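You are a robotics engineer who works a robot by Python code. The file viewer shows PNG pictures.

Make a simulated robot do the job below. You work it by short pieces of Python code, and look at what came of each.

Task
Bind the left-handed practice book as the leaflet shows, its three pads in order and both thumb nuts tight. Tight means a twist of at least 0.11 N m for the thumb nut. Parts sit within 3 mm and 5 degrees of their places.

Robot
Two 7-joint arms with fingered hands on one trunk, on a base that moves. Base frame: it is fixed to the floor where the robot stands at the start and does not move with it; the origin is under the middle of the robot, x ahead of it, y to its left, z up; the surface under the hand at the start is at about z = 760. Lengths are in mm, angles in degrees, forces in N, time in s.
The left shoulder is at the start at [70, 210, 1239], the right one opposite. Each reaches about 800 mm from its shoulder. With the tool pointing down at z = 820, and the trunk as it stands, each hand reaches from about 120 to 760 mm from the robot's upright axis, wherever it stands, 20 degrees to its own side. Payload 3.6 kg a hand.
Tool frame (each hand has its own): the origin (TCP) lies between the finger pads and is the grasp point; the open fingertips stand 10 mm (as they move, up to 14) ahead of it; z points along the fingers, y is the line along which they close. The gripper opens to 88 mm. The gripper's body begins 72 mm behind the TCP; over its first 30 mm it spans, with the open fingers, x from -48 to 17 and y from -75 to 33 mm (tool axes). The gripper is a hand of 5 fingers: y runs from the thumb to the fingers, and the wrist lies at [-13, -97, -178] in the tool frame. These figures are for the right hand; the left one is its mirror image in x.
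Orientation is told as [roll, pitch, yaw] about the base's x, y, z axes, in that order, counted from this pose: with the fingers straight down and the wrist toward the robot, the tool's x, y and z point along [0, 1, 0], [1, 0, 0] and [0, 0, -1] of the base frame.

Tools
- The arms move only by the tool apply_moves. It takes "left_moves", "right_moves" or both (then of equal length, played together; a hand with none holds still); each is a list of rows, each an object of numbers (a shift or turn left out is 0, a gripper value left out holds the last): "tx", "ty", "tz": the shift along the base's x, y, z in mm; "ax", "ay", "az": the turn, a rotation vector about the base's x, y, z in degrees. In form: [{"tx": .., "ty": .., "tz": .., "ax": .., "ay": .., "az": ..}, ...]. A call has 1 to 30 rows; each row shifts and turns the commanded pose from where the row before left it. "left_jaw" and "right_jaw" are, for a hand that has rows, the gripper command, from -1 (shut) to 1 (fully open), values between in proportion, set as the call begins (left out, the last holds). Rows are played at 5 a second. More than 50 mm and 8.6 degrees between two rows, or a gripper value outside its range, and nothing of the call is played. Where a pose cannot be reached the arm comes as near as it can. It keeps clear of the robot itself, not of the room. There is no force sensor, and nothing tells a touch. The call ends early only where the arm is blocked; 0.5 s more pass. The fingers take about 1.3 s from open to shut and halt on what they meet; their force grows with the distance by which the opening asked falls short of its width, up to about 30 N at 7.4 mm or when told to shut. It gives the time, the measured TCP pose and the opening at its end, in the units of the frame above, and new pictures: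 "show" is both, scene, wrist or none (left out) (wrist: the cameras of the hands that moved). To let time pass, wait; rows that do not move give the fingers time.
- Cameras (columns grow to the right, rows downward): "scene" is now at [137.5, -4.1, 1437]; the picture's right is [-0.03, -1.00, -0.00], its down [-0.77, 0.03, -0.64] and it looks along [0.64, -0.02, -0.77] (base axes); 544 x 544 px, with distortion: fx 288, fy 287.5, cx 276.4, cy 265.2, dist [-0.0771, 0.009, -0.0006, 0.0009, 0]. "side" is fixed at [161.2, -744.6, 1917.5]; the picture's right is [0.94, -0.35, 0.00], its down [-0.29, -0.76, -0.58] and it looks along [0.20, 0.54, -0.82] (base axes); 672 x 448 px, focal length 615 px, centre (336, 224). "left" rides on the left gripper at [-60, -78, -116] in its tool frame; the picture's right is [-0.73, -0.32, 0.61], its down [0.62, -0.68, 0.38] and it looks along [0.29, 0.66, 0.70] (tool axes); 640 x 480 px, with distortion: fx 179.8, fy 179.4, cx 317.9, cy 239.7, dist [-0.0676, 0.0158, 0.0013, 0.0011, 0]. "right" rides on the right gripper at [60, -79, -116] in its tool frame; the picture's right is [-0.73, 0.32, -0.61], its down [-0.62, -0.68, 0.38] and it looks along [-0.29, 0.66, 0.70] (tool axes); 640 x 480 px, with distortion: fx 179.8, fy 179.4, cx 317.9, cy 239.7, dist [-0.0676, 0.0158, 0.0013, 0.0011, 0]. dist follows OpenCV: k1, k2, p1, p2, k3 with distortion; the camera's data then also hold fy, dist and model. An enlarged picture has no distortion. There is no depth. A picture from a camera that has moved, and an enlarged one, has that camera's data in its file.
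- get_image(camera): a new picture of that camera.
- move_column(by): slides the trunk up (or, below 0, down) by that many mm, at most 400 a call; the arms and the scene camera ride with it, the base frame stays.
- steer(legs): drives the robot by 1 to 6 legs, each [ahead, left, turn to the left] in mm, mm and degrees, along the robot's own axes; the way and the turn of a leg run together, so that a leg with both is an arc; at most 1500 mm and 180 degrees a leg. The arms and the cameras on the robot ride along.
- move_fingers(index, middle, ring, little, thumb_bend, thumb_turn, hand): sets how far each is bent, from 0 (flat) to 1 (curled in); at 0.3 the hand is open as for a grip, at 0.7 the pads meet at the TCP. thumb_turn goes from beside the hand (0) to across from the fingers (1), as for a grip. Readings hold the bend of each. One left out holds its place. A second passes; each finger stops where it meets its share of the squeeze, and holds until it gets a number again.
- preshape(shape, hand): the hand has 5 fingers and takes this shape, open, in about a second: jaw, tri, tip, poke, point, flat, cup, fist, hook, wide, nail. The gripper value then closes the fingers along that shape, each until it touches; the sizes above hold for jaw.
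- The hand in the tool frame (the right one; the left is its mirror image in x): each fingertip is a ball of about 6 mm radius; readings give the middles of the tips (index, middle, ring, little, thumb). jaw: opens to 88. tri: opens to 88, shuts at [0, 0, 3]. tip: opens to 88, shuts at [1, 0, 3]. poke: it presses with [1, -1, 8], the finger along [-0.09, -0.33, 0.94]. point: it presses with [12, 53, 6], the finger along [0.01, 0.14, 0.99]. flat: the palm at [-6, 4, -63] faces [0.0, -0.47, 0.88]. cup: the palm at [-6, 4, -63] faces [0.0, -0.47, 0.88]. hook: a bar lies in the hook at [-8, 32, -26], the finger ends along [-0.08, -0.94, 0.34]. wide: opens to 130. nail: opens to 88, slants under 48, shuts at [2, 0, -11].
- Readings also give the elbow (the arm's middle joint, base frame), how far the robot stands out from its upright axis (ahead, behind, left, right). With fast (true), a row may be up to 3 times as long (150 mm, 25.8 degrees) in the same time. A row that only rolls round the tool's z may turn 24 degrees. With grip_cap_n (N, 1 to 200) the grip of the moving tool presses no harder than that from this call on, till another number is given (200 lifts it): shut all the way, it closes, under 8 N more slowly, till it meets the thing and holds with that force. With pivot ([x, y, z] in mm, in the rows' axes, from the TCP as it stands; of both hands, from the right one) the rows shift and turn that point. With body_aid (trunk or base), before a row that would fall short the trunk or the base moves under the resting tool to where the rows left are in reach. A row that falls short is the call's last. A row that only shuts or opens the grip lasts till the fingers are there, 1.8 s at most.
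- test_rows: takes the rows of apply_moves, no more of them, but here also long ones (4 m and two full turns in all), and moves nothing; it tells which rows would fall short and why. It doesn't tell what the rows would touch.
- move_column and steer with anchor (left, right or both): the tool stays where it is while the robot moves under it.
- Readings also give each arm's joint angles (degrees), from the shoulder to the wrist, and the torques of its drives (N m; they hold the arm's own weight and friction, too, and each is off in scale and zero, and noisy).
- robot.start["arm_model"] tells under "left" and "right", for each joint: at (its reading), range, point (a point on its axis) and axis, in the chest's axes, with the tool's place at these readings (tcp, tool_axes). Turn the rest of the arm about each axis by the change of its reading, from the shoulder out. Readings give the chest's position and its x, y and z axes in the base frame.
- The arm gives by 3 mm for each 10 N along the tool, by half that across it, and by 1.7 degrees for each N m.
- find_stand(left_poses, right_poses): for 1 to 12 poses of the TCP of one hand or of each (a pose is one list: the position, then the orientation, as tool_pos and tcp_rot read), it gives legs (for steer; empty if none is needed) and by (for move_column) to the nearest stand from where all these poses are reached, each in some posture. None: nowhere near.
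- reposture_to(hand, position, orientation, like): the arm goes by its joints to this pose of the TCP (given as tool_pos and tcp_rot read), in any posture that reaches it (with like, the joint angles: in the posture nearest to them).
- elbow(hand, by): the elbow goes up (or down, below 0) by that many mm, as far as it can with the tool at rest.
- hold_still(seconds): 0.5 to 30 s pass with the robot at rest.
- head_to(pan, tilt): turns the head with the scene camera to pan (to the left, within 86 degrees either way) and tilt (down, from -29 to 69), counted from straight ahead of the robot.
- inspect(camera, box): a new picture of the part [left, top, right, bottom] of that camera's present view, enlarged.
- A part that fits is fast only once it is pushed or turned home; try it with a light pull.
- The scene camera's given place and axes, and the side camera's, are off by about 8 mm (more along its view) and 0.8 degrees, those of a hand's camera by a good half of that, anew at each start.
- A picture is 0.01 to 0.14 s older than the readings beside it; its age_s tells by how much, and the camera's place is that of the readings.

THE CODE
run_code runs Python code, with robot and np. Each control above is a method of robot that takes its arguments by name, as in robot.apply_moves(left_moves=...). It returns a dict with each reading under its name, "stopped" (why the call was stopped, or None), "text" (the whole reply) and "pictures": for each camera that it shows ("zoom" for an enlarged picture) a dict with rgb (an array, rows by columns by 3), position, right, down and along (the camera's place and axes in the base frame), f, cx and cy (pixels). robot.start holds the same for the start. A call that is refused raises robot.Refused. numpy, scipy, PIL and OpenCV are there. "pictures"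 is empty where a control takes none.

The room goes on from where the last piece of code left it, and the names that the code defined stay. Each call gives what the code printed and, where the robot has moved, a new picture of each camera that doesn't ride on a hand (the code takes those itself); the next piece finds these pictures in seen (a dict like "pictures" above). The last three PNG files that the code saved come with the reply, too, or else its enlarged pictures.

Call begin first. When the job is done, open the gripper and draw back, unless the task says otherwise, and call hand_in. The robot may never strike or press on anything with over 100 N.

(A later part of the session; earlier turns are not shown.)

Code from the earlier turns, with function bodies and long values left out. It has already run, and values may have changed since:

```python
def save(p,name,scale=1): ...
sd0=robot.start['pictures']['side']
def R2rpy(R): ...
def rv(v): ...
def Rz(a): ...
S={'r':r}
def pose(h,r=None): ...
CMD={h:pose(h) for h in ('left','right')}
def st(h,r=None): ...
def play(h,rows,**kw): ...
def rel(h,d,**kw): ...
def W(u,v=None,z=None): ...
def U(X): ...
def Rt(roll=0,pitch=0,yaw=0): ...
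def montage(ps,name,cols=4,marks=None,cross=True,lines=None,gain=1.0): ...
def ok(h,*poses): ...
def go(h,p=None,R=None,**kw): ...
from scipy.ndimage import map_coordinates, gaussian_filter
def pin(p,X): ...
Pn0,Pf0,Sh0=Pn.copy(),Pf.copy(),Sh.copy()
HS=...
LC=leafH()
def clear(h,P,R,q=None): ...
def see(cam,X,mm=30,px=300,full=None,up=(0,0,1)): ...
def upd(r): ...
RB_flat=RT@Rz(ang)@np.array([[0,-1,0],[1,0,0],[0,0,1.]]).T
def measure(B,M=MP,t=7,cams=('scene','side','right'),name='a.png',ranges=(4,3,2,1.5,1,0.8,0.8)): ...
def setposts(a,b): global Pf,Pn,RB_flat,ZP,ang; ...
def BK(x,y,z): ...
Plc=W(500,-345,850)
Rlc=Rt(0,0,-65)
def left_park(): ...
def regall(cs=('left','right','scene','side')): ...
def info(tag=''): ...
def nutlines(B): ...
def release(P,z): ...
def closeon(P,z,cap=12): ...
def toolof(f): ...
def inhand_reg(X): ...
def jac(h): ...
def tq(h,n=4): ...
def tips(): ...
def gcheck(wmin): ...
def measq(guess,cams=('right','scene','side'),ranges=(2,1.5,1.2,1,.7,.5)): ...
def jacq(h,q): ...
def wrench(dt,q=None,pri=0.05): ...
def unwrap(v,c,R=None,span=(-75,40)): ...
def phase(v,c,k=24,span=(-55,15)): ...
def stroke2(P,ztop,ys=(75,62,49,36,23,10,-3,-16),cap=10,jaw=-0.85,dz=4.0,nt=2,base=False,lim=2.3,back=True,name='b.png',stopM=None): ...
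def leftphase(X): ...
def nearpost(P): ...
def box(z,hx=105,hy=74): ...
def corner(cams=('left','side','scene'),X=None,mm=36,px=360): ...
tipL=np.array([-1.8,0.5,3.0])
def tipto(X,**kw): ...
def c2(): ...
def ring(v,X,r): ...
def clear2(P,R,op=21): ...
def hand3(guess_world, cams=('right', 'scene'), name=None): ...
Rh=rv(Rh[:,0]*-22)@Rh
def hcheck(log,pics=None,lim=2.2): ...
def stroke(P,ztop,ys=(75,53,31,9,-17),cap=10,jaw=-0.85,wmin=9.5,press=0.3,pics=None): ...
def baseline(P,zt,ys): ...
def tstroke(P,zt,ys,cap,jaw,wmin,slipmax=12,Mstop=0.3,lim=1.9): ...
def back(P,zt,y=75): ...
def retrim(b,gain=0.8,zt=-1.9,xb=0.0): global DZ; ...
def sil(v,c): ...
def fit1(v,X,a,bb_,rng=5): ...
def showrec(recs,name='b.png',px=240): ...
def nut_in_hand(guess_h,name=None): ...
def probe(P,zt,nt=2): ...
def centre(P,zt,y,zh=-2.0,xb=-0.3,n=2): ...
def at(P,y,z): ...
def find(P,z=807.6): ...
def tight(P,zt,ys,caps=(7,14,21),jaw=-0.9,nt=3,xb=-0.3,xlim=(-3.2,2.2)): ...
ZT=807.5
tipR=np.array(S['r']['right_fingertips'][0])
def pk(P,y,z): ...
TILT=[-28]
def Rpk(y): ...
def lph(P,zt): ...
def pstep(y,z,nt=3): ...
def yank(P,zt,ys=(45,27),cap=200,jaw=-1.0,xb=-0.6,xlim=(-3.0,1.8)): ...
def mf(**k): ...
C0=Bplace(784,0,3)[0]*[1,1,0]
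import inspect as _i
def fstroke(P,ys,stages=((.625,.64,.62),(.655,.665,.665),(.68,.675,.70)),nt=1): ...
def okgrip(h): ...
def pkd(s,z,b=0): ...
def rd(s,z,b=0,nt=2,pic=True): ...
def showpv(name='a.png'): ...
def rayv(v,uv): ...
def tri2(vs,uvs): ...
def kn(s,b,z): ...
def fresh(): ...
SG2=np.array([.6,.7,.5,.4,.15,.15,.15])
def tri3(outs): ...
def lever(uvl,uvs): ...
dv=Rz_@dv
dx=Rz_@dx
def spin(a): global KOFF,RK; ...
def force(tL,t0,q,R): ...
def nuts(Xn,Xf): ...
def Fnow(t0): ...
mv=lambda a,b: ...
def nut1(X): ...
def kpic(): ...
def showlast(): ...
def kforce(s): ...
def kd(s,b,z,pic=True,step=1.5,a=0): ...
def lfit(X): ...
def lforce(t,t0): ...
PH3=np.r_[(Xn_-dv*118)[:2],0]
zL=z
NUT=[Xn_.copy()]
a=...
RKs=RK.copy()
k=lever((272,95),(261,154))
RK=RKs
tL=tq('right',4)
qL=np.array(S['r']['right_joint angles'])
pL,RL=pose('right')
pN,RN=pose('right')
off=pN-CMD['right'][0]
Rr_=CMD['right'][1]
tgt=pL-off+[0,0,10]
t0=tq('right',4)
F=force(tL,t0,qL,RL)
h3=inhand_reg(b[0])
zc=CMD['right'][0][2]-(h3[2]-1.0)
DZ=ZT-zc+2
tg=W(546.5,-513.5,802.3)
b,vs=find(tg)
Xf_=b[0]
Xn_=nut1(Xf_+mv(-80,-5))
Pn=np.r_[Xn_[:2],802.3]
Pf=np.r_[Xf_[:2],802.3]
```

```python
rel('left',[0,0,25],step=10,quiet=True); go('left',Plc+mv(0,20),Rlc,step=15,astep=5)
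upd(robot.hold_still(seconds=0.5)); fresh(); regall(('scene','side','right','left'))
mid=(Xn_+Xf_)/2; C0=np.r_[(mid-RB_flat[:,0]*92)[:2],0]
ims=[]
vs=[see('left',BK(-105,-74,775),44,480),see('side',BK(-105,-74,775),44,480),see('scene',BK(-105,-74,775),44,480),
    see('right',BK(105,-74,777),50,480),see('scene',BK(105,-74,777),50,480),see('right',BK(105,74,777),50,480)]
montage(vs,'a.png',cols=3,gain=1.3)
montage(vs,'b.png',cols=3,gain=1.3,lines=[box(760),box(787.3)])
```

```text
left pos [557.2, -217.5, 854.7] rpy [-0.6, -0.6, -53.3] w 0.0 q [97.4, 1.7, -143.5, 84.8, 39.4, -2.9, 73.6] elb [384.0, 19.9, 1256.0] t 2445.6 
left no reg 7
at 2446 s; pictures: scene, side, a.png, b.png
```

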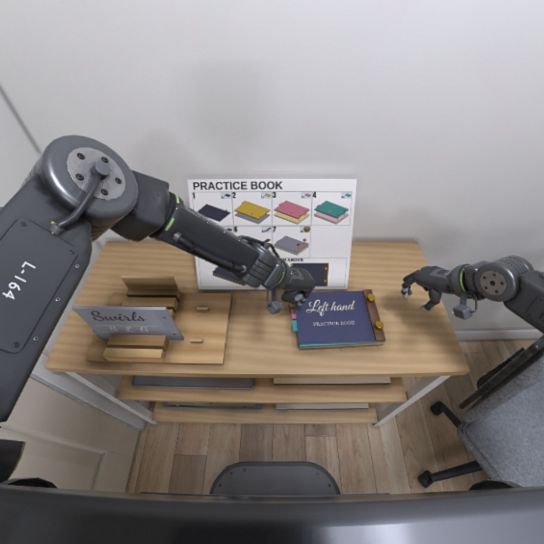

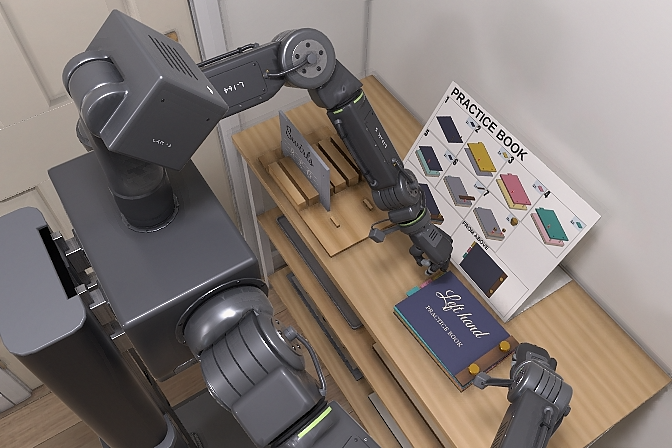

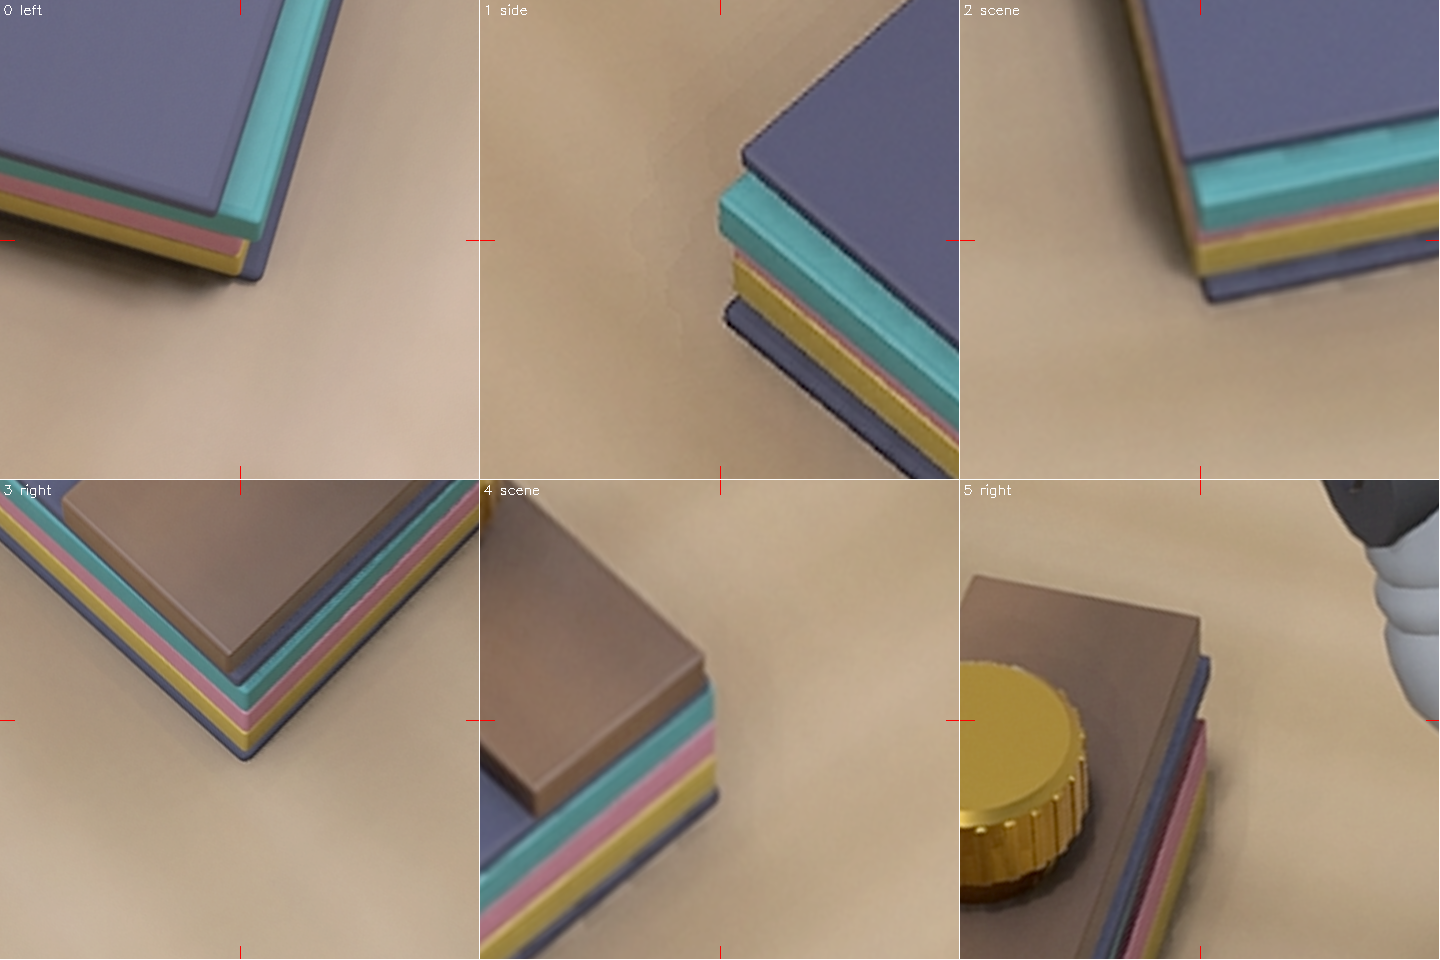

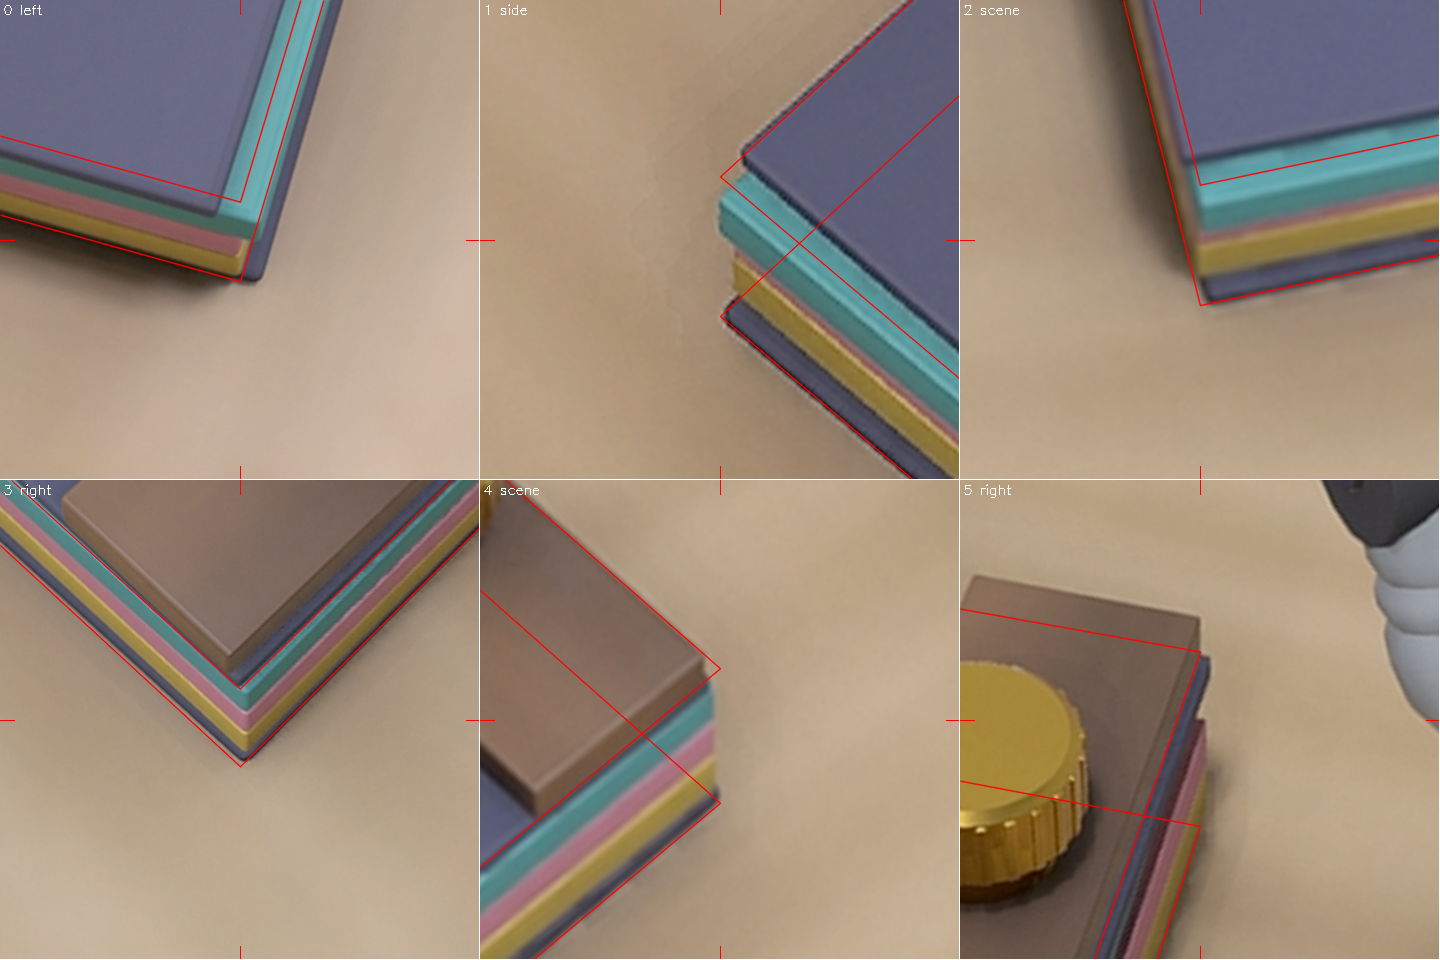

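```python
def onZ(v,uv,z):
    o,d=rayv(v,uv); X=o+d*(z-o[2])/d[2]; return RB_flat.T@(X-C0)
# side view: top corners of each layer ; left view likewise
for nm,vv,pts in (('side',vs[1],[('back',(244,312),763),('yellow',(254,262),770),('teal',(240,203),784),('cover',(264,150),787.3)]),
                  ('left',vs[0],[('back',(263,272),763),('pink',(247,241),777),('teal',(262,222),784),('cover',(219,209),787.3)])):
    o=[onZ(vv,uv,z)[:2] for _,uv,z in pts]; print(nm,{p[0]:(x-o[0]).round(1).tolist() for p,x in zip(pts,o)})
vs3=[see('left',BK(-105,74,775),60,480),see('left',BK(-108,15,775),170,480),see('side',BK(0,0,780),300,480),see('right',BK(92,-40,797),44,480),see('right',BK(92,40,797),44,480),see('scene',BK(0,0,780),300,480)]
montage(vs3,'a.png',cols=3,gain=1.3,cross=False)
LF=W(640,-330,830); im=robot.inspect(camera='scene',box=[185,175,360,300])['pictures']['zoom']['rgb']; save(im,'b.png')
```

```text
side {'back': [0.0, 0.0], 'yellow': [-0.4, 1.7], 'teal': [-0.4, -0.1], 'cover': [-1.4, 4.1]}
left {'back': [0.0, 0.0], 'pink': [-1.2, 1.3], 'teal': [-1.1, 0.0], 'cover': [-1.9, 3.7]}
at 2446 s; pictures: a.png, b.png
```

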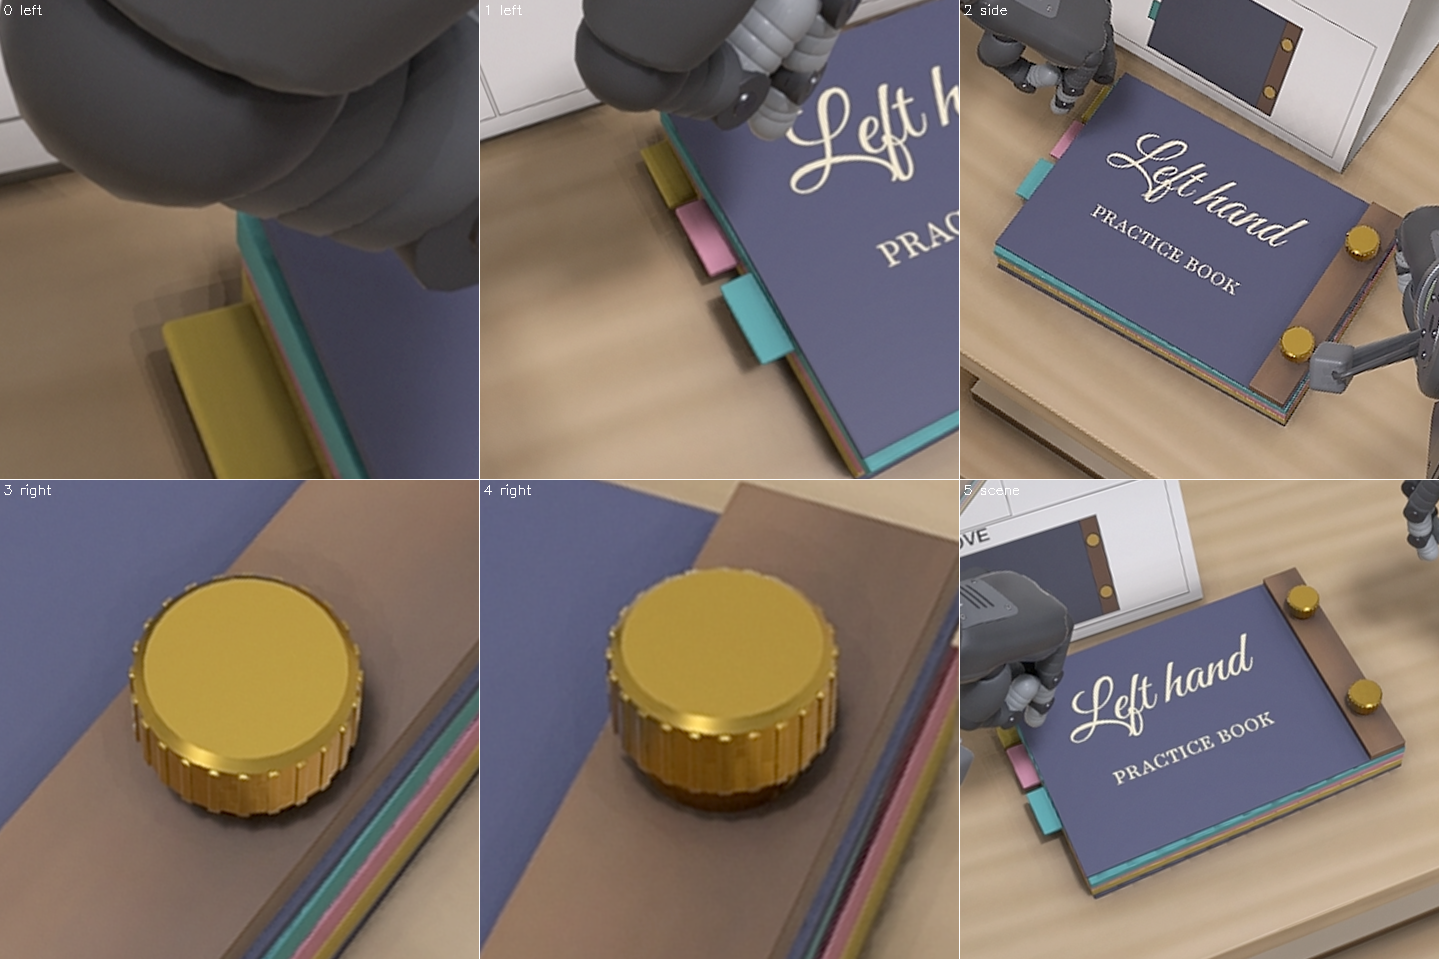

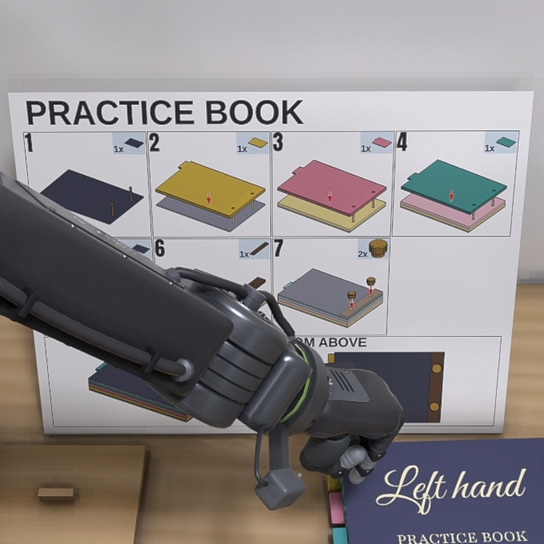

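```python
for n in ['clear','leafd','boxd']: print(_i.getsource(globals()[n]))
print(U(np.array(LC)).round(0) if np.ndim(LC)>0 else LC, np.shape(HS))
print(HS if np.size(HS)<200 else '')
```

```text
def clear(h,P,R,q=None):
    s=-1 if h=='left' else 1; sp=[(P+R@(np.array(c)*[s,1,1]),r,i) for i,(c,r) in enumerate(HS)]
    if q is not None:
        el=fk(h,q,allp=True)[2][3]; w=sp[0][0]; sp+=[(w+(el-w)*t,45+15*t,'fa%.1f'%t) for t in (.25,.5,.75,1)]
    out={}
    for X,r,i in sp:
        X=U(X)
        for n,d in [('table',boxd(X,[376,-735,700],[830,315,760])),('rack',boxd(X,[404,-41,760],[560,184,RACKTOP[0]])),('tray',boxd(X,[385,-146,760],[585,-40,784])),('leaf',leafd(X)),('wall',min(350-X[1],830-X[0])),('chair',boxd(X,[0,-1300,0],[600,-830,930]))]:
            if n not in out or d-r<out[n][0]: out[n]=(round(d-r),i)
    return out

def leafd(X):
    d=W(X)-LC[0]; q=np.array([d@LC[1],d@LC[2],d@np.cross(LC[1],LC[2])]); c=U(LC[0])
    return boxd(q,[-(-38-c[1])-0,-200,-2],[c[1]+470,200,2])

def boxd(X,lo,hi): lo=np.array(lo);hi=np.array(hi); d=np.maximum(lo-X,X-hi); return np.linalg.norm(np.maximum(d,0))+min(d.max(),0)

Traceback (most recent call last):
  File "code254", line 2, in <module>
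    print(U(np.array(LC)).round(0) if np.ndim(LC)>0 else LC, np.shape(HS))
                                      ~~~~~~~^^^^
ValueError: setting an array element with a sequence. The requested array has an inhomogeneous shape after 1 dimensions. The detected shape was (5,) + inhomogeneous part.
at 2446 s; pictures: none, as the robot has not moved
```

```python
print(HS)
by=RB_flat[:,1]; bx=RB_flat[:,0]
RL2=rv(-bx*(-12))@Rh   # lean sign checked below
if (RL2[:,2]-Rh[:,2])@by<0: RL2=rv(bx*(-12))@Rh
TILT[0]=-20; RR2=Rpk(70)
XL=BK(-70,74+3.3+6.5,787); XR=BK(-70,-74-7,773)
PL2=XL-RL2@tipL; PR2=XR-RR2@tipR
print('L',U(XL),clear('left',PL2+by*5,RL2),'R',U(XR),clear('right',PR2-by*5,RR2))
def sph_(h,P,R): s=-1 if h=='left' else 1; return [(P+R@(np.array(c)*[s,1,1]),r) for c,r in HS]
print('hand gap',min((np.linalg.norm(a-b)-ra-rb,i,j) for i,(a,ra) in enumerate(sph_('left',PL2,RL2)) for j,(b,rb) in enumerate(sph_('right',PR2,RR2))))
for nm,P_,R_,s in (('L',PL2,RL2,-1),('R',PR2,RR2,1)):
    print(nm,'cam',U(P_+R_@[60*s,-79,-116]).round(0),'wrist',U(P_+R_@[-13*s,-97,-178]).round(0),'knuckles',[U(P_+R_@[x*s,17,-29]).round(0).tolist() for x in (-8,-34)],'thumb',U(P_+R_@[8*s,-22,-28]).round(0))
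for hnd,P_,R_ in (('left',PL2,RL2),('right',PR2,RR2)):
    try: ok(hnd,(P_+[0,0,70],R_),(P_,R_)); print(hnd,'ok')
    except Exception as e: print(hnd,e)
```

```text
[((-13, -97, -178), 52), ((-13, -62, -130), 43), ((-13, -20, -100), 33), ((2, 28, -75), 12), ((-36, 22, -72), 12), ((66, -88, -126), 25), ((0, -30, -60), 15), ((-9, 38, -27), 8), ((5, 30, -30), 8), ((-23, 34, -30), 8), ((-36, 28, -38), 8)]
L [ 583.54 -352.29  787.  ] {'table': (54, 6), 'rack': (111, 0), 'tray': (83, 0), 'leaf': (15, 10), 'wall': (206, 10), 'chair': (453, 7)} R [ 418.93 -360.17  773.  ] {'table': (45, 7), 'rack': (291, 7), 'tray': (188, 7), 'leaf': (145, 10), 'wall': (368, 10), 'chair': (269, 0)}
hand gap (np.float64(54.33777419507503), 5, 7)
L cam [ 466. -270.  845.] wrist [ 504. -204.  906.] knuckles [[586.0, -352.0, 824.0], [609.0, -341.0, 829.0]] thumb [ 560. -326.  803.]
R cam [ 325. -448.  857.] wrist [ 380. -509.  909.] knuckles [[430.0, -359.0, 808.0], [454.0, -368.0, 808.0]] thumb [ 402. -387.  794.]
left ok
right ok
at 2446 s; pictures: scene, side
```

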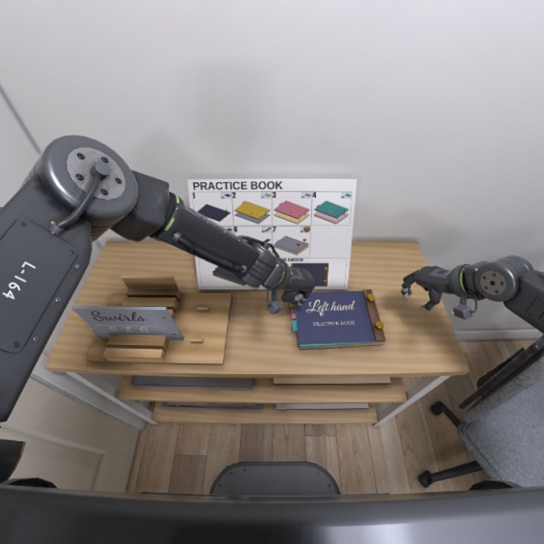

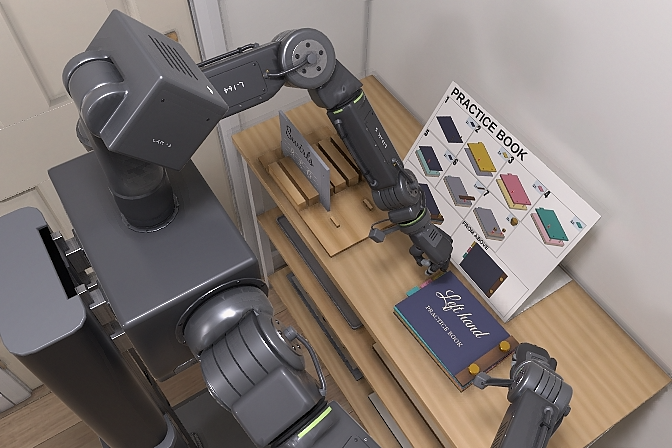

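```python
play('right',[dict(tx=0)],grip_cap_n=200); upd(robot.preshape(shape='poke',hand='right'))
def offs(h): return pose(h)[0]-CMD[h][0]
go('left',PL2+by*3+[0,0,60]-offs('left'),RL2,step=15,astep=5)
print(clear('left',*pose('left'),q=S['r']['left_joint angles']))
go('right',PR2-by*6+[0,0,95]-offs('right'),RR2,step=20,astep=6)
go('right',PR2-by*6+[0,0,35]-offs('right'),RR2,step=12)
print(clear('right',*pose('right'),q=S['r']['right_joint angles']))
go('left',PL2+by*4+[0,0,18]-offs('left'),RL2,step=8)
print(clear('left',*pose('left'),q=S['r']['left_joint angles']))
def tipb(h): p,R=pose(h); return (RB_flat.T@(p+R@np.array(S['r'][h+'_fingertips'][0])-C0)).round(1)
print(tipb('left'),tipb('right'))
fresh(); regall(('scene','side'))
montage([see('scene',XL,70,400),see('side',XL,70,400),see('left',XL,70,400),see('scene',XR+[0,0,15],80,400),see('left',XR+[0,0,15],80,400),see('right',XR+[0,0,15],80,400)],'a.png',cols=3,gain=1.3)
```

```text
left pos [644.9, -222.4, 849.9] rpy [12.0, -26.4, -58.3] w 0.0 q [64.4, 15.5, -102.1, 67.0, 8.6, 1.4, 51.8] elb [336.3, 72.3, 1102.3] t 2449.8 
{'table': (114, 6), 'rack': (75, 'fa0.5'), 'tray': (137, 0), 'leaf': (46, 10), 'wall': (208, 10), 'chair': (455, 7)}
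right pos [479.5, -270.0, 869.7] rpy [0.2, -19.8, 81.5] w 0.2 q [20.5, 53.6, -50.2, 112.7, 84.1, -33.9, -42.8] elb [300.4, -659.0, 1057.6] t 2452.8 
right pos [478.1, -273.2, 809.4] rpy [0.2, -19.8, 81.5] w 0.2 q [16.7, 48.6, -51.2, 102.7, 90.2, -31.3, -57.0] elb [289.4, -639.8, 1035.3] t 2454.3 
{'table': (80, 8), 'rack': (293, 7), 'tray': (198, 7), 'leaf': (163, 10), 'wall': (370, 10), 'chair': (117, 'fa1.0')}
left pos [646.1, -225.9, 807.5] rpy [12.0, -26.7, -58.4] w 0.0 q [57.7, 10.9, -98.4, 55.6, 6.4, 7.2, 48.1] elb [328.1, 48.8, 1072.8] t 2456.0 
{'table': (71, 6), 'rack': (53, 'fa0.5'), 'tray': (97, 0), 'leaf': (25, 10), 'wall': (207, 10), 'chair': (452, 7)}
[-69.1  86.8 804.3] [-68.2 -88.8 806.6]
at 2456 s; pictures: scene, side, a.png
```

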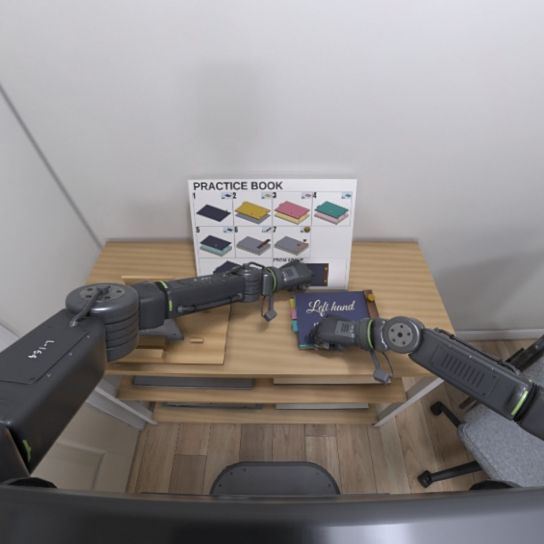

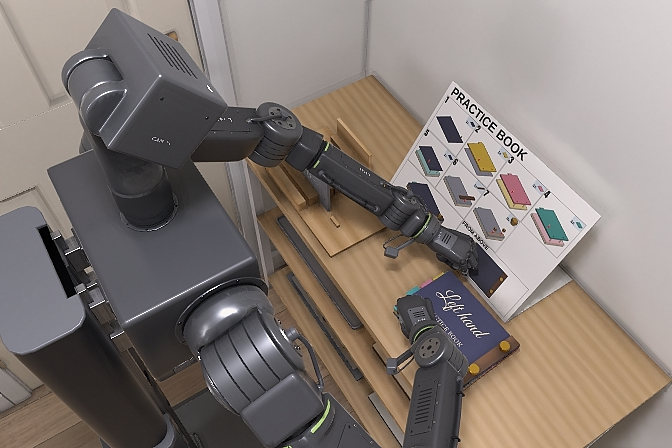

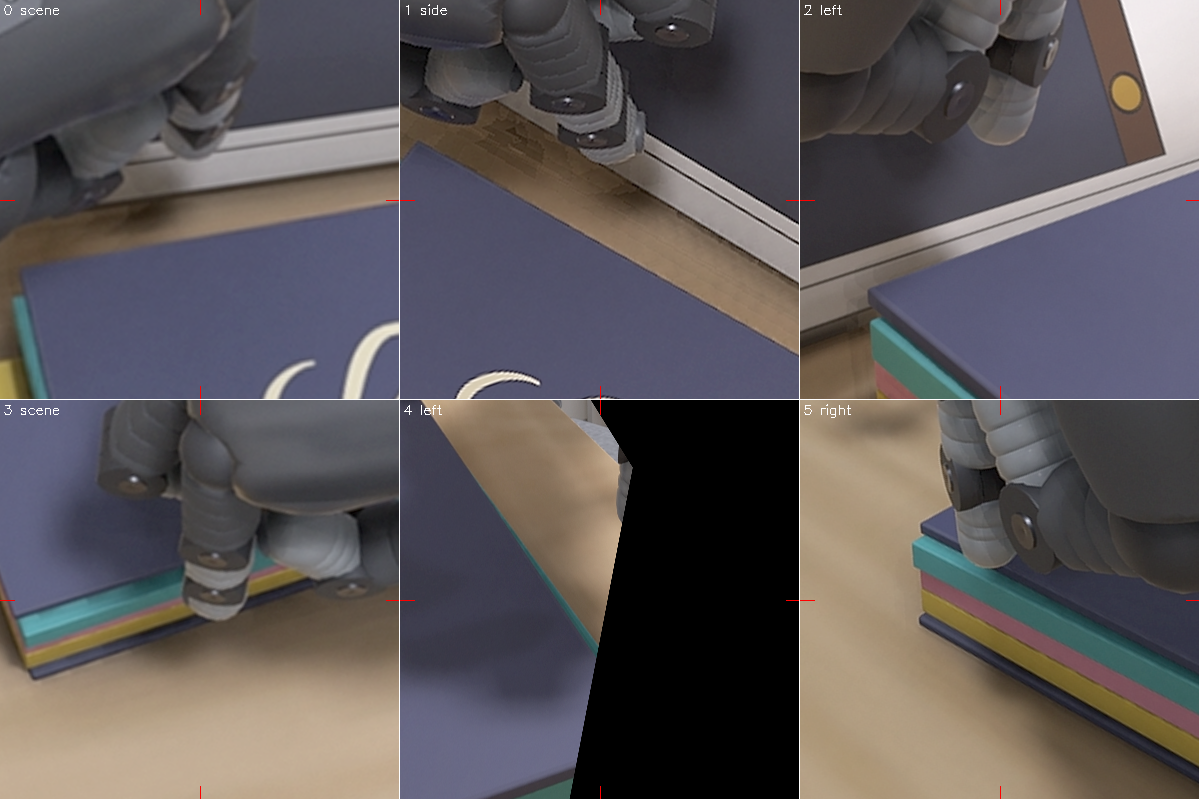

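```python
rel('right',by*2+[0,0,-31],step=5,quiet=True); rel('left',[0,0,-16.5],step=4,quiet=True)
upd(robot.hold_still(seconds=0.5)); print(tipb('left'),tipb('right'))
def both(dl,dr,n):
    rl=[dict(tx=float(dl[0]/n),ty=float(dl[1]/n),tz=float(dl[2]/n))]*n; rr=[dict(tx=float(dr[0]/n),ty=float(dr[1]/n),tz=float(dr[2]/n))]*n
    r=upd(robot.apply_moves(left_moves=rl,right_moves=rr)); assert not r['stopped'],r['stopped']
    CMD['left']=(CMD['left'][0]+dl,CMD['left'][1]); CMD['right']=(CMD['right'][0]+dr,CMD['right'][1])
def tq2(n=2):
    rs=[upd(robot.hold_still(seconds=0.5)) for _ in range(n)]; return {h:np.mean([r[h+'_joint torques'] for r in rs],0) for h in ('left','right')}
both(-by*1,by*1.5,2); T0=tq2(3)
def F2():
    t=tq2(); o={}
    for h in t:
        J=jacq(h,S['r'][h+'_joint angles'])[:3]; o[h]=RB_flat.T@np.linalg.lstsq(J.T/SG2[:,None],(t[h]-T0[h])/SG2,rcond=None)[0]
    print('L',o['left'].round(1),'R',o['right'].round(1),'tips',tipb('left'),tipb('right')); return o
PV=[]
def cpic():
    fresh(); PV.append([see('right',BK(-100,-74,778),40,300),see('scene',BK(-100,-74,778),40,300),see('left',XL+[0,0,3],50,300)])
cpic()
for i in range(5):
    both(-by*2,by*2,2); o=F2(); cpic()
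    if -o['left'][1]>7 or o['right'][1]>7: break
showpv()
```

```text
[-69.7  87.5 788.3] [-68.3 -86.7 776.7]
L [ 0.5  0.3 -0.1] R [ 0.3 -0.   0. ] tips [-69.2  84.1 787.5] [-69.2 -82.8 778.7]
L [ 0.5  0.3 -0.2] R [ 0.1  0.3 -0.3] tips [-70.4  82.4 786.6] [-68.1 -82.6 777. ]
L [ 0.9 -2.3 -0.9] R [0.8 3.7 1. ] tips [-67.5  80.7 787.8] [-67.4 -80.4 776.3]
L [ 0.8 -4.7 -3.6] R [-0.2  7.2 -0.4] tips [-68.6  79.7 788.9] [-70.8 -78.1 777. ]
at 2470 s; pictures: scene, side, a.png
```

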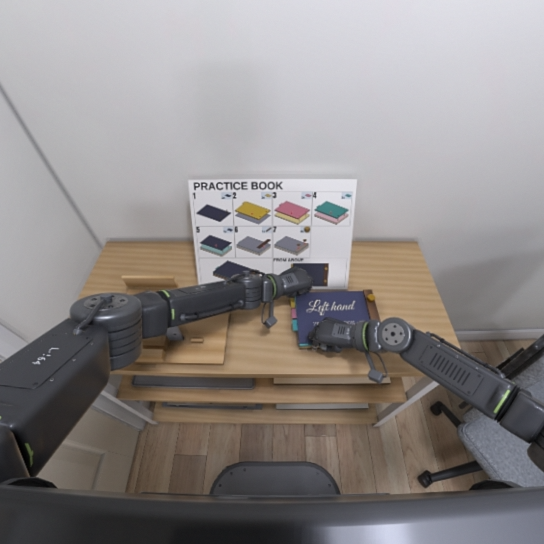

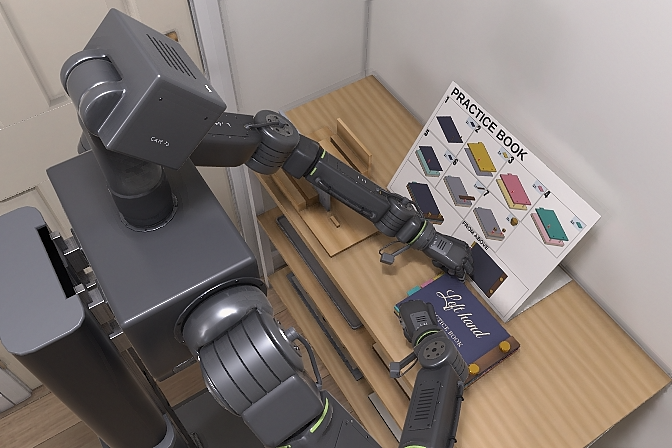

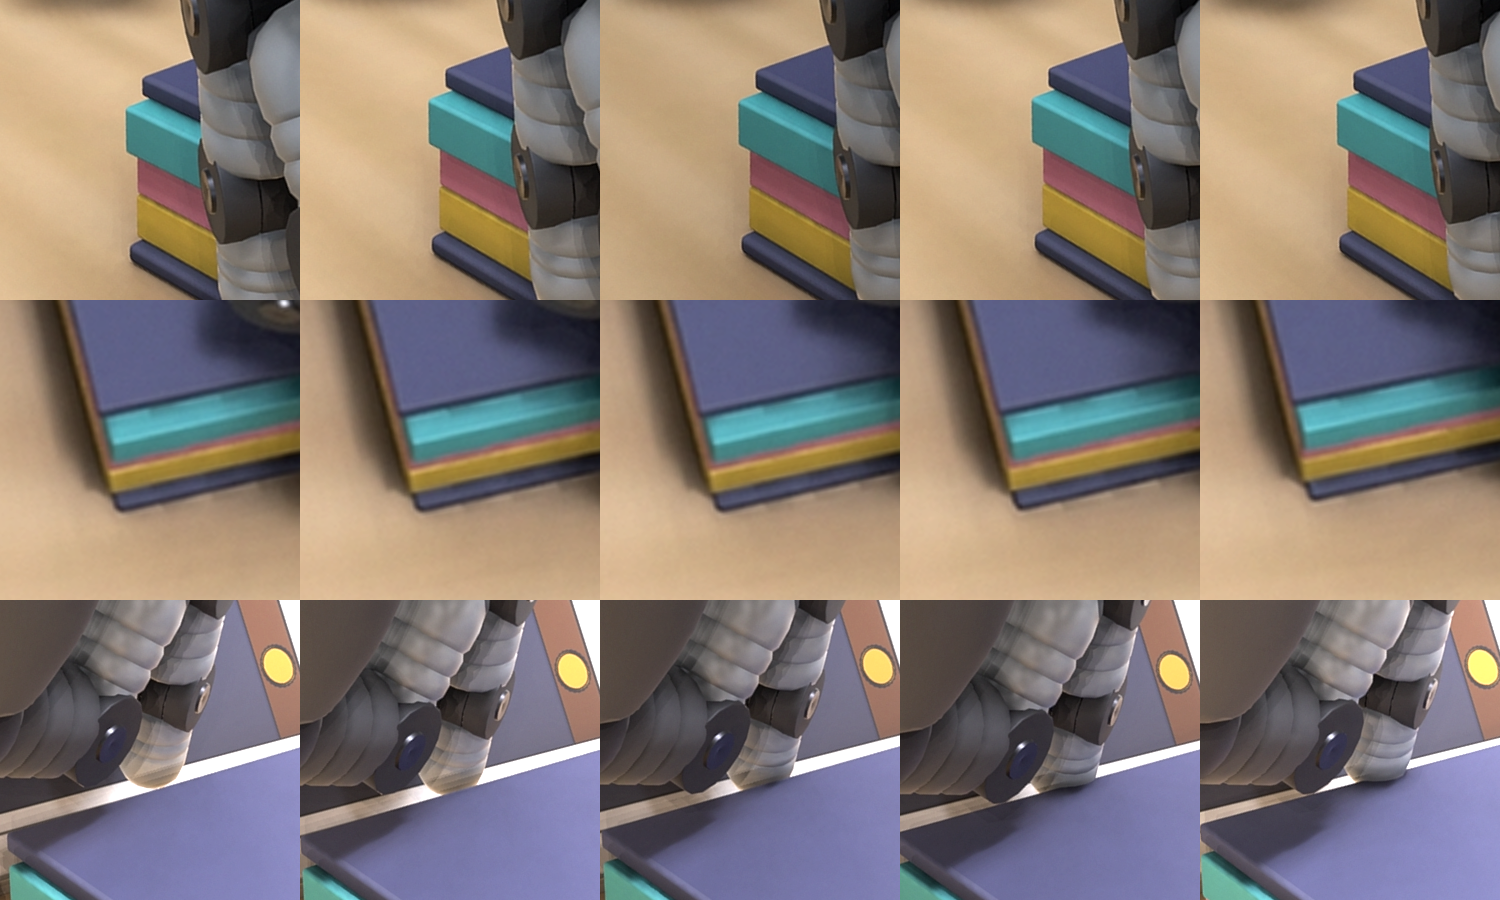

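```python
PV=[]
both(by*3,-by*2,2); both(np.array([0,0,-3.5]),np.zeros(3)+1e-3,2); o=F2()
for i in range(5):
    both(-by*2,by*1.2,2); o=F2()
    if -o['left'][1]>10 or o['right'][1]>11: break
cpic()
for i in range(2):
    upd(robot.hold_still(seconds=15)); o=F2(); cpic()
showpv()
```

```text
L [ 0.2 -5.  -4.2] R [-0.5  3.9 -0.7] tips [-70.2  82.5 785.4] [-70.4 -78.3 777.6]
L [-0.  -6.2 -2.6] R [1.3 3.9 0.3] tips [-71.2  81.5 787. ] [-68.9 -76.9 777.5]
L [  0.5 -11.3  -2.4] R [-1.4  7.6 -1.4] tips [-71.   81.9 786.2] [-67.8 -78.4 778. ]
L [  0.9 -10.1  -2.1] R [-2.   9.3  0.9] tips [-70.3  82.2 787. ] [-70.4 -78.1 775.7]
L [  0.9 -10.1  -3. ] R [-1.2  9.2  1.1] tips [-70.   82.4 787.1] [-70.5 -76.8 776.5]
at 2508 s; pictures: scene, side, a.png
```

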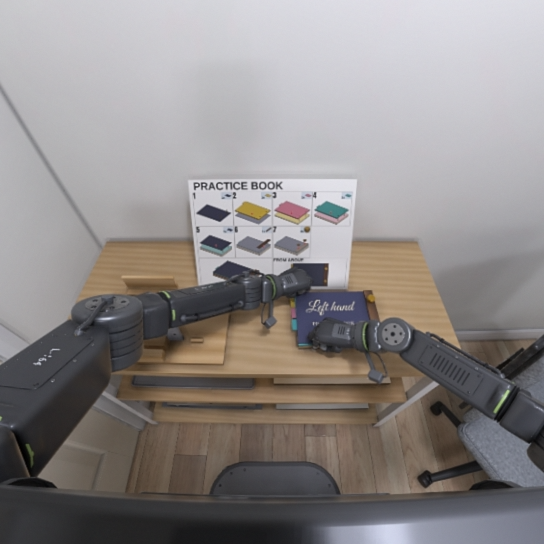

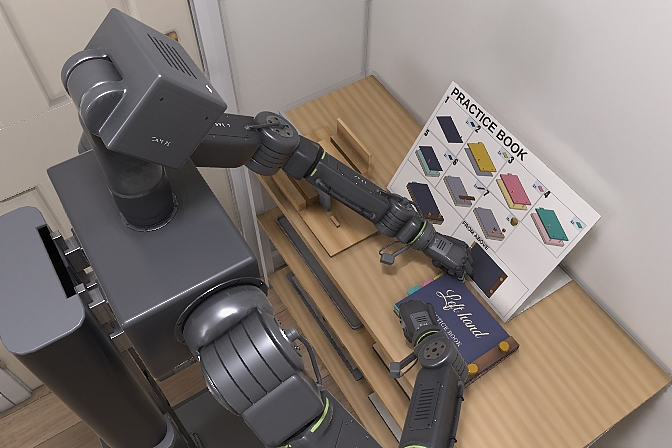

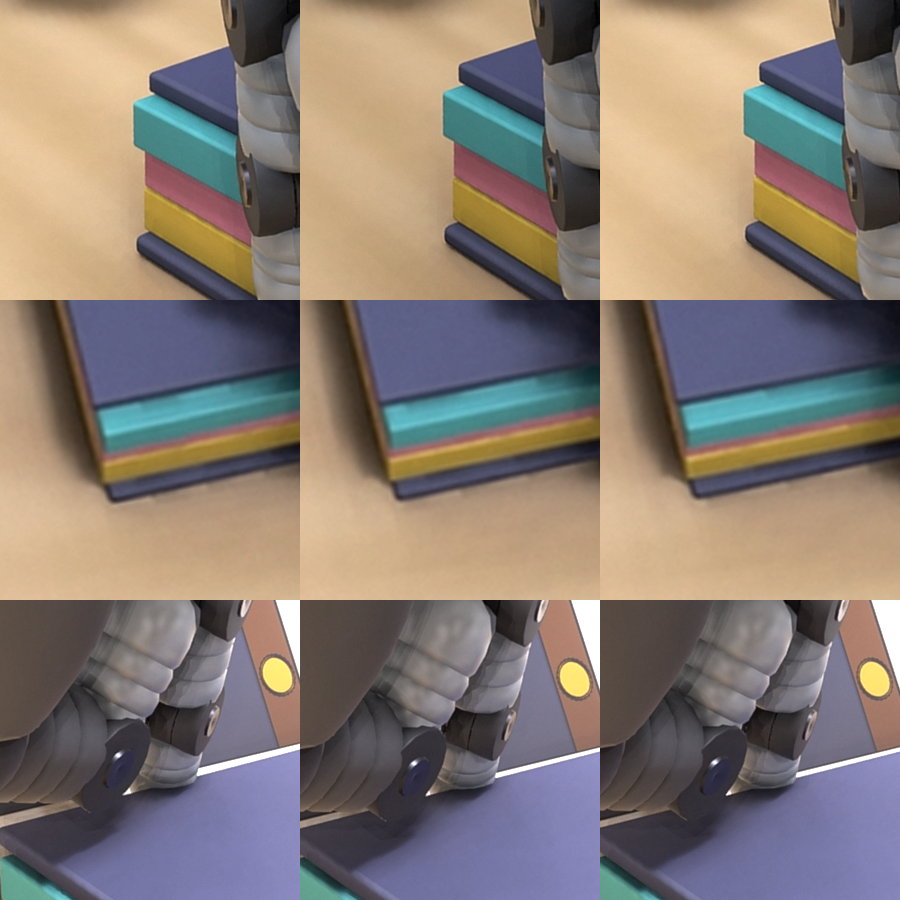

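```python
both(by*9,-by*9,6); o=F2()
both(by*1+[0,0,25],-by*2+[0,0,25],5)
both(-by*25+[0,0,50],np.array([0,0,45.]),6)
print(clear('left',*pose('left'),q=S['r']['left_joint angles']))
for p_,R_ in ((W(480,-260,960),Rt(0,0,-45)),(W(490,30,1030),Rt(0,-5,0))): print(clear('left',p_,R_))
left_park(); st('left'); print(clear('left',*pose('left'),q=S['r']['left_joint angles']))
Rv_=Rt(0,0,60); cam=BK(10,-74-28,945); Pv=cam-Rv_@[60,-79,-116]; print(U(Pv),clear('right',Pv,Rv_))
go('right',Pv+[0,0,15]-offs('right'),Rv_,step=15,astep=5); go('right',Pv-offs('right'),Rv_,step=8)
upd(robot.hold_still(seconds=0.5)); fresh(); regall(('scene','right'))
vs=[see('right',BK(x,-74,775),30,480) for x in (-92,0,70)]
print(RB_flat.T@(vs[0]['position']-C0))
montage(vs,'a.png',gain=1.3,cross=False)
```

```text
L [-0.  -0.3 -0.1] R [-0.3  0.1 -0.2] tips [-71.4  87.7 783.1] [-68.9 -84.6 775.8]
{'table': (126, 6), 'rack': (77, 'fa0.5'), 'tray': (149, 0), 'leaf': (73, 10), 'wall': (232, 10), 'chair': (452, 7)}
{'table': (219, 7), 'rack': (195, 1), 'tray': (231, 9), 'leaf': (171, 10), 'wall': (297, 10), 'chair': (541, 8)}
{'table': (292, 7), 'rack': (133, 7), 'tray': (278, 8), 'leaf': (216, 7), 'wall': (255, 0), 'chair': (798, 5)}
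left pos [475.9, 132.1, 1032.6] rpy [-0.6, -5.3, 11.8] w 0.0 q [113.1, 76.6, -121.9, 126.7, 50.6, -54.6, 64.6] elb [115.1, 267.0, 1257.1] t 2518.5 
{'table': (295, 7), 'rack': (136, 7), 'tray': (282, 8), 'leaf': (217, 7), 'wall': (46, 'fa1.0'), 'chair': (804, 5)}
[ 493.24 -402.67  829.  ] {'table': (88, 7), 'rack': (324, 3), 'tray': (231, 7), 'leaf': (94, 10), 'wall': (283, 4), 'chair': (294, 0)}
right pos [564.5, -295.5, 842.9] rpy [0.4, 0.0, 71.9] w 0.2 q [35.2, 45.0, -54.0, 98.1, 67.8, -52.5, -23.3] elb [353.6, -613.4, 1052.5] t 2521.0 
right pos [563.7, -296.6, 830.7] rpy [0.4, 0.0, 71.9] w 0.2 q [34.2, 44.4, -54.4, 96.5, 67.6, -51.1, -24.6] elb [351.8, -613.0, 1051.3] t 2522.7 
[  15.03 -104.32  948.21]
at 2523 s; pictures: scene, side, a.png
```

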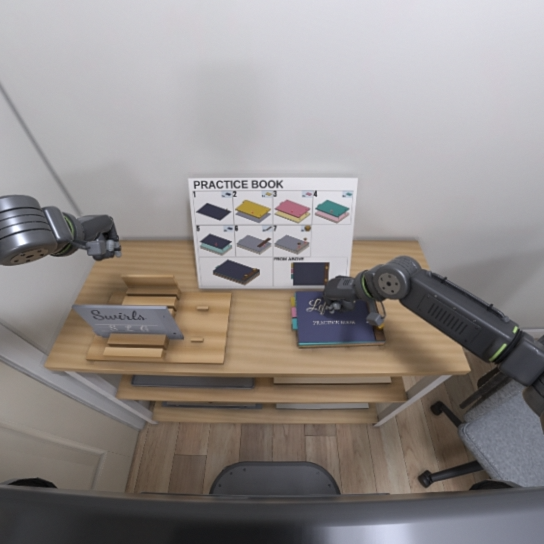

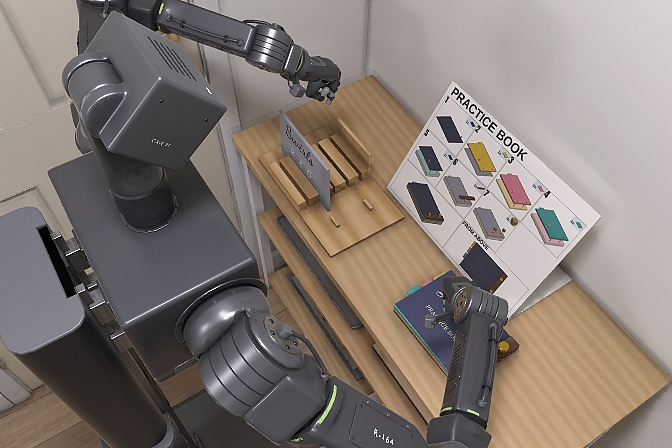

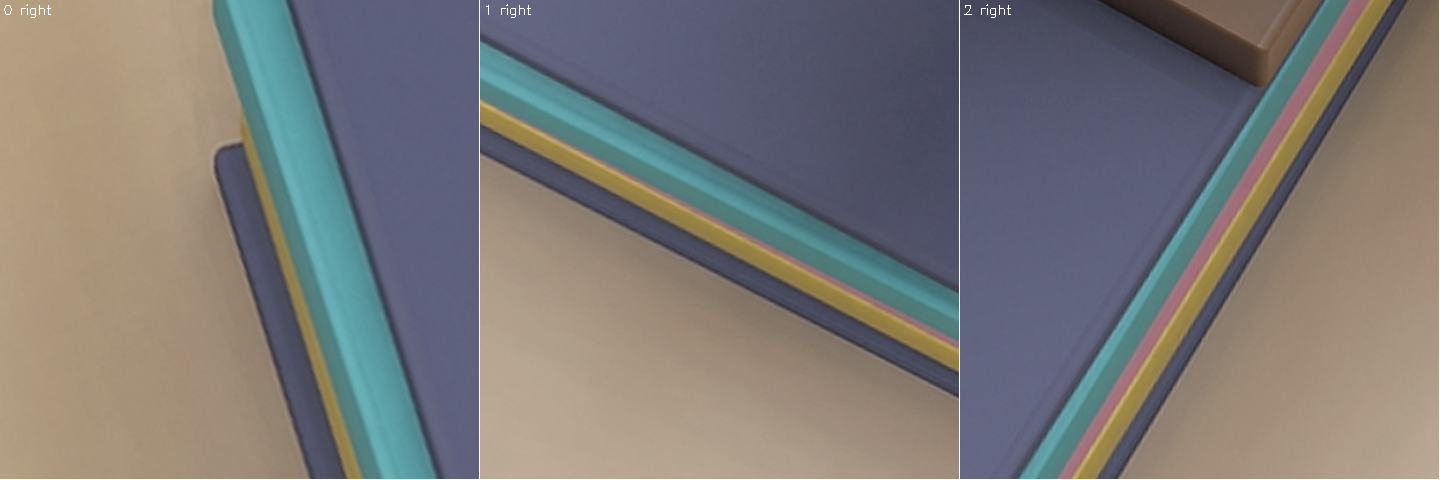

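```python
for x,vv in zip((-92,0,70),vs):
    ys=np.arange(-82,-62,0.05); X=np.array([BK(x,y,775) for y in ys]); uv=pin(vv,X)
    im=gaussian_filter(vv['rgb'].astype(float),(1,1,0)); col=np.stack([map_coordinates(im[...,c],[uv[:,1],uv[:,0]],order=1) for c in range(3)],1)
    r_,g_,b_=col.T; teal=(g_-r_>22)&(g_>b_-8); yel=(r_-b_>55)&(g_-b_>45)&(b_/r_<0.56); navy=(b_>r_+3)&~teal
    i_back=np.where(navy)[0][0]; i_y=np.where(yel)[0][0]; it=np.where(teal)[0]
    e={n:onZ(vv,uv[i],z)[1] for n,i,z in (('back',i_back,760.6),('yellow',i_y,763),('teal',it[0],777.3),('cover',it[-1],784.5))}
    print(x,{n:round(v_-e['back'],2) for n,v_ in e.items()})
```

```text
-92 {'back': np.float64(0.0), 'yellow': np.float64(2.15), 'teal': np.float64(0.05), 'cover': np.float64(2.69)}
0 {'back': np.float64(0.0), 'yellow': np.float64(1.32), 'teal': np.float64(0.31), 'cover': np.float64(1.65)}
70 {'back': np.float64(0.0), 'yellow': np.float64(0.75), 'teal': np.float64(0.54), 'cover': np.float64(0.56)}
at 2523 s; pictures: none, as the robot has not moved
```

```python
rel('right',[0,0,80],step=20,quiet=True)
Pe,Re=W(440,-600,1000),Rt(0,0,25); print(clear('right',Pe,Re))
go('right',Pe,Re,step=30,astep=6); print(clear('right',*pose('right'),q=S['r']['right_joint angles']))
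upd(robot.preshape(shape='jaw',hand='right')); upd(robot.preshape(shape='jaw',hand='left'))
r=upd(robot.apply_moves(left_moves=[dict(tx=0)]*3,right_moves=[dict(tx=0)]*3,left_jaw=1.0,right_jaw=1.0))
r=upd(robot.hold_still(seconds=3)); print(r['left_grip_width'],r['right_grip_width'])
fresh(); regall(('scene','side'))
Xf_=nut1(Xf_); Xn_=nut1(Xn_)
im=robot.inspect(camera='scene',box=[185,170,400,360])['pictures']['zoom']['rgb']; save(im,'a.png')
sd=robot.get_image(camera='side')['pictures']['side']['rgb']
save(np.hstack([sd0['rgb'] if isinstance(sd0,dict) else sd0,sd]),'b.png')
montage([see('side',BK(0,0,780),290,640),see('scene',BK(0,0,780),290,640)],'c.png',gain=1.2,cross=False)
```

```text
{'table': (259, 7), 'rack': (545, 8), 'tray': (493, 8), 'leaf': (256, 7), 'wall': (341, 9), 'chair': (227, 10)}
right pos [549.3, -498.3, 1004.7] rpy [0.4, 0.2, 36.8] w 0.2 q [26.5, 93.0, -38.9, 123.0, 79.4, -41.5, 10.1] elb [251.9, -740.8, 1244.9] t 2526.7 
{'table': (264, 7), 'rack': (545, 8), 'tray': (494, 8), 'leaf': (259, 7), 'wall': (343, 9), 'chair': (231, 10)}
81.7 85.9
120 [ 545.5 -516.2  807.5]
127 [ 465.6 -518.2  807.5]
at 2546 s; pictures: scene, side, a.png, b.png, c.png
```

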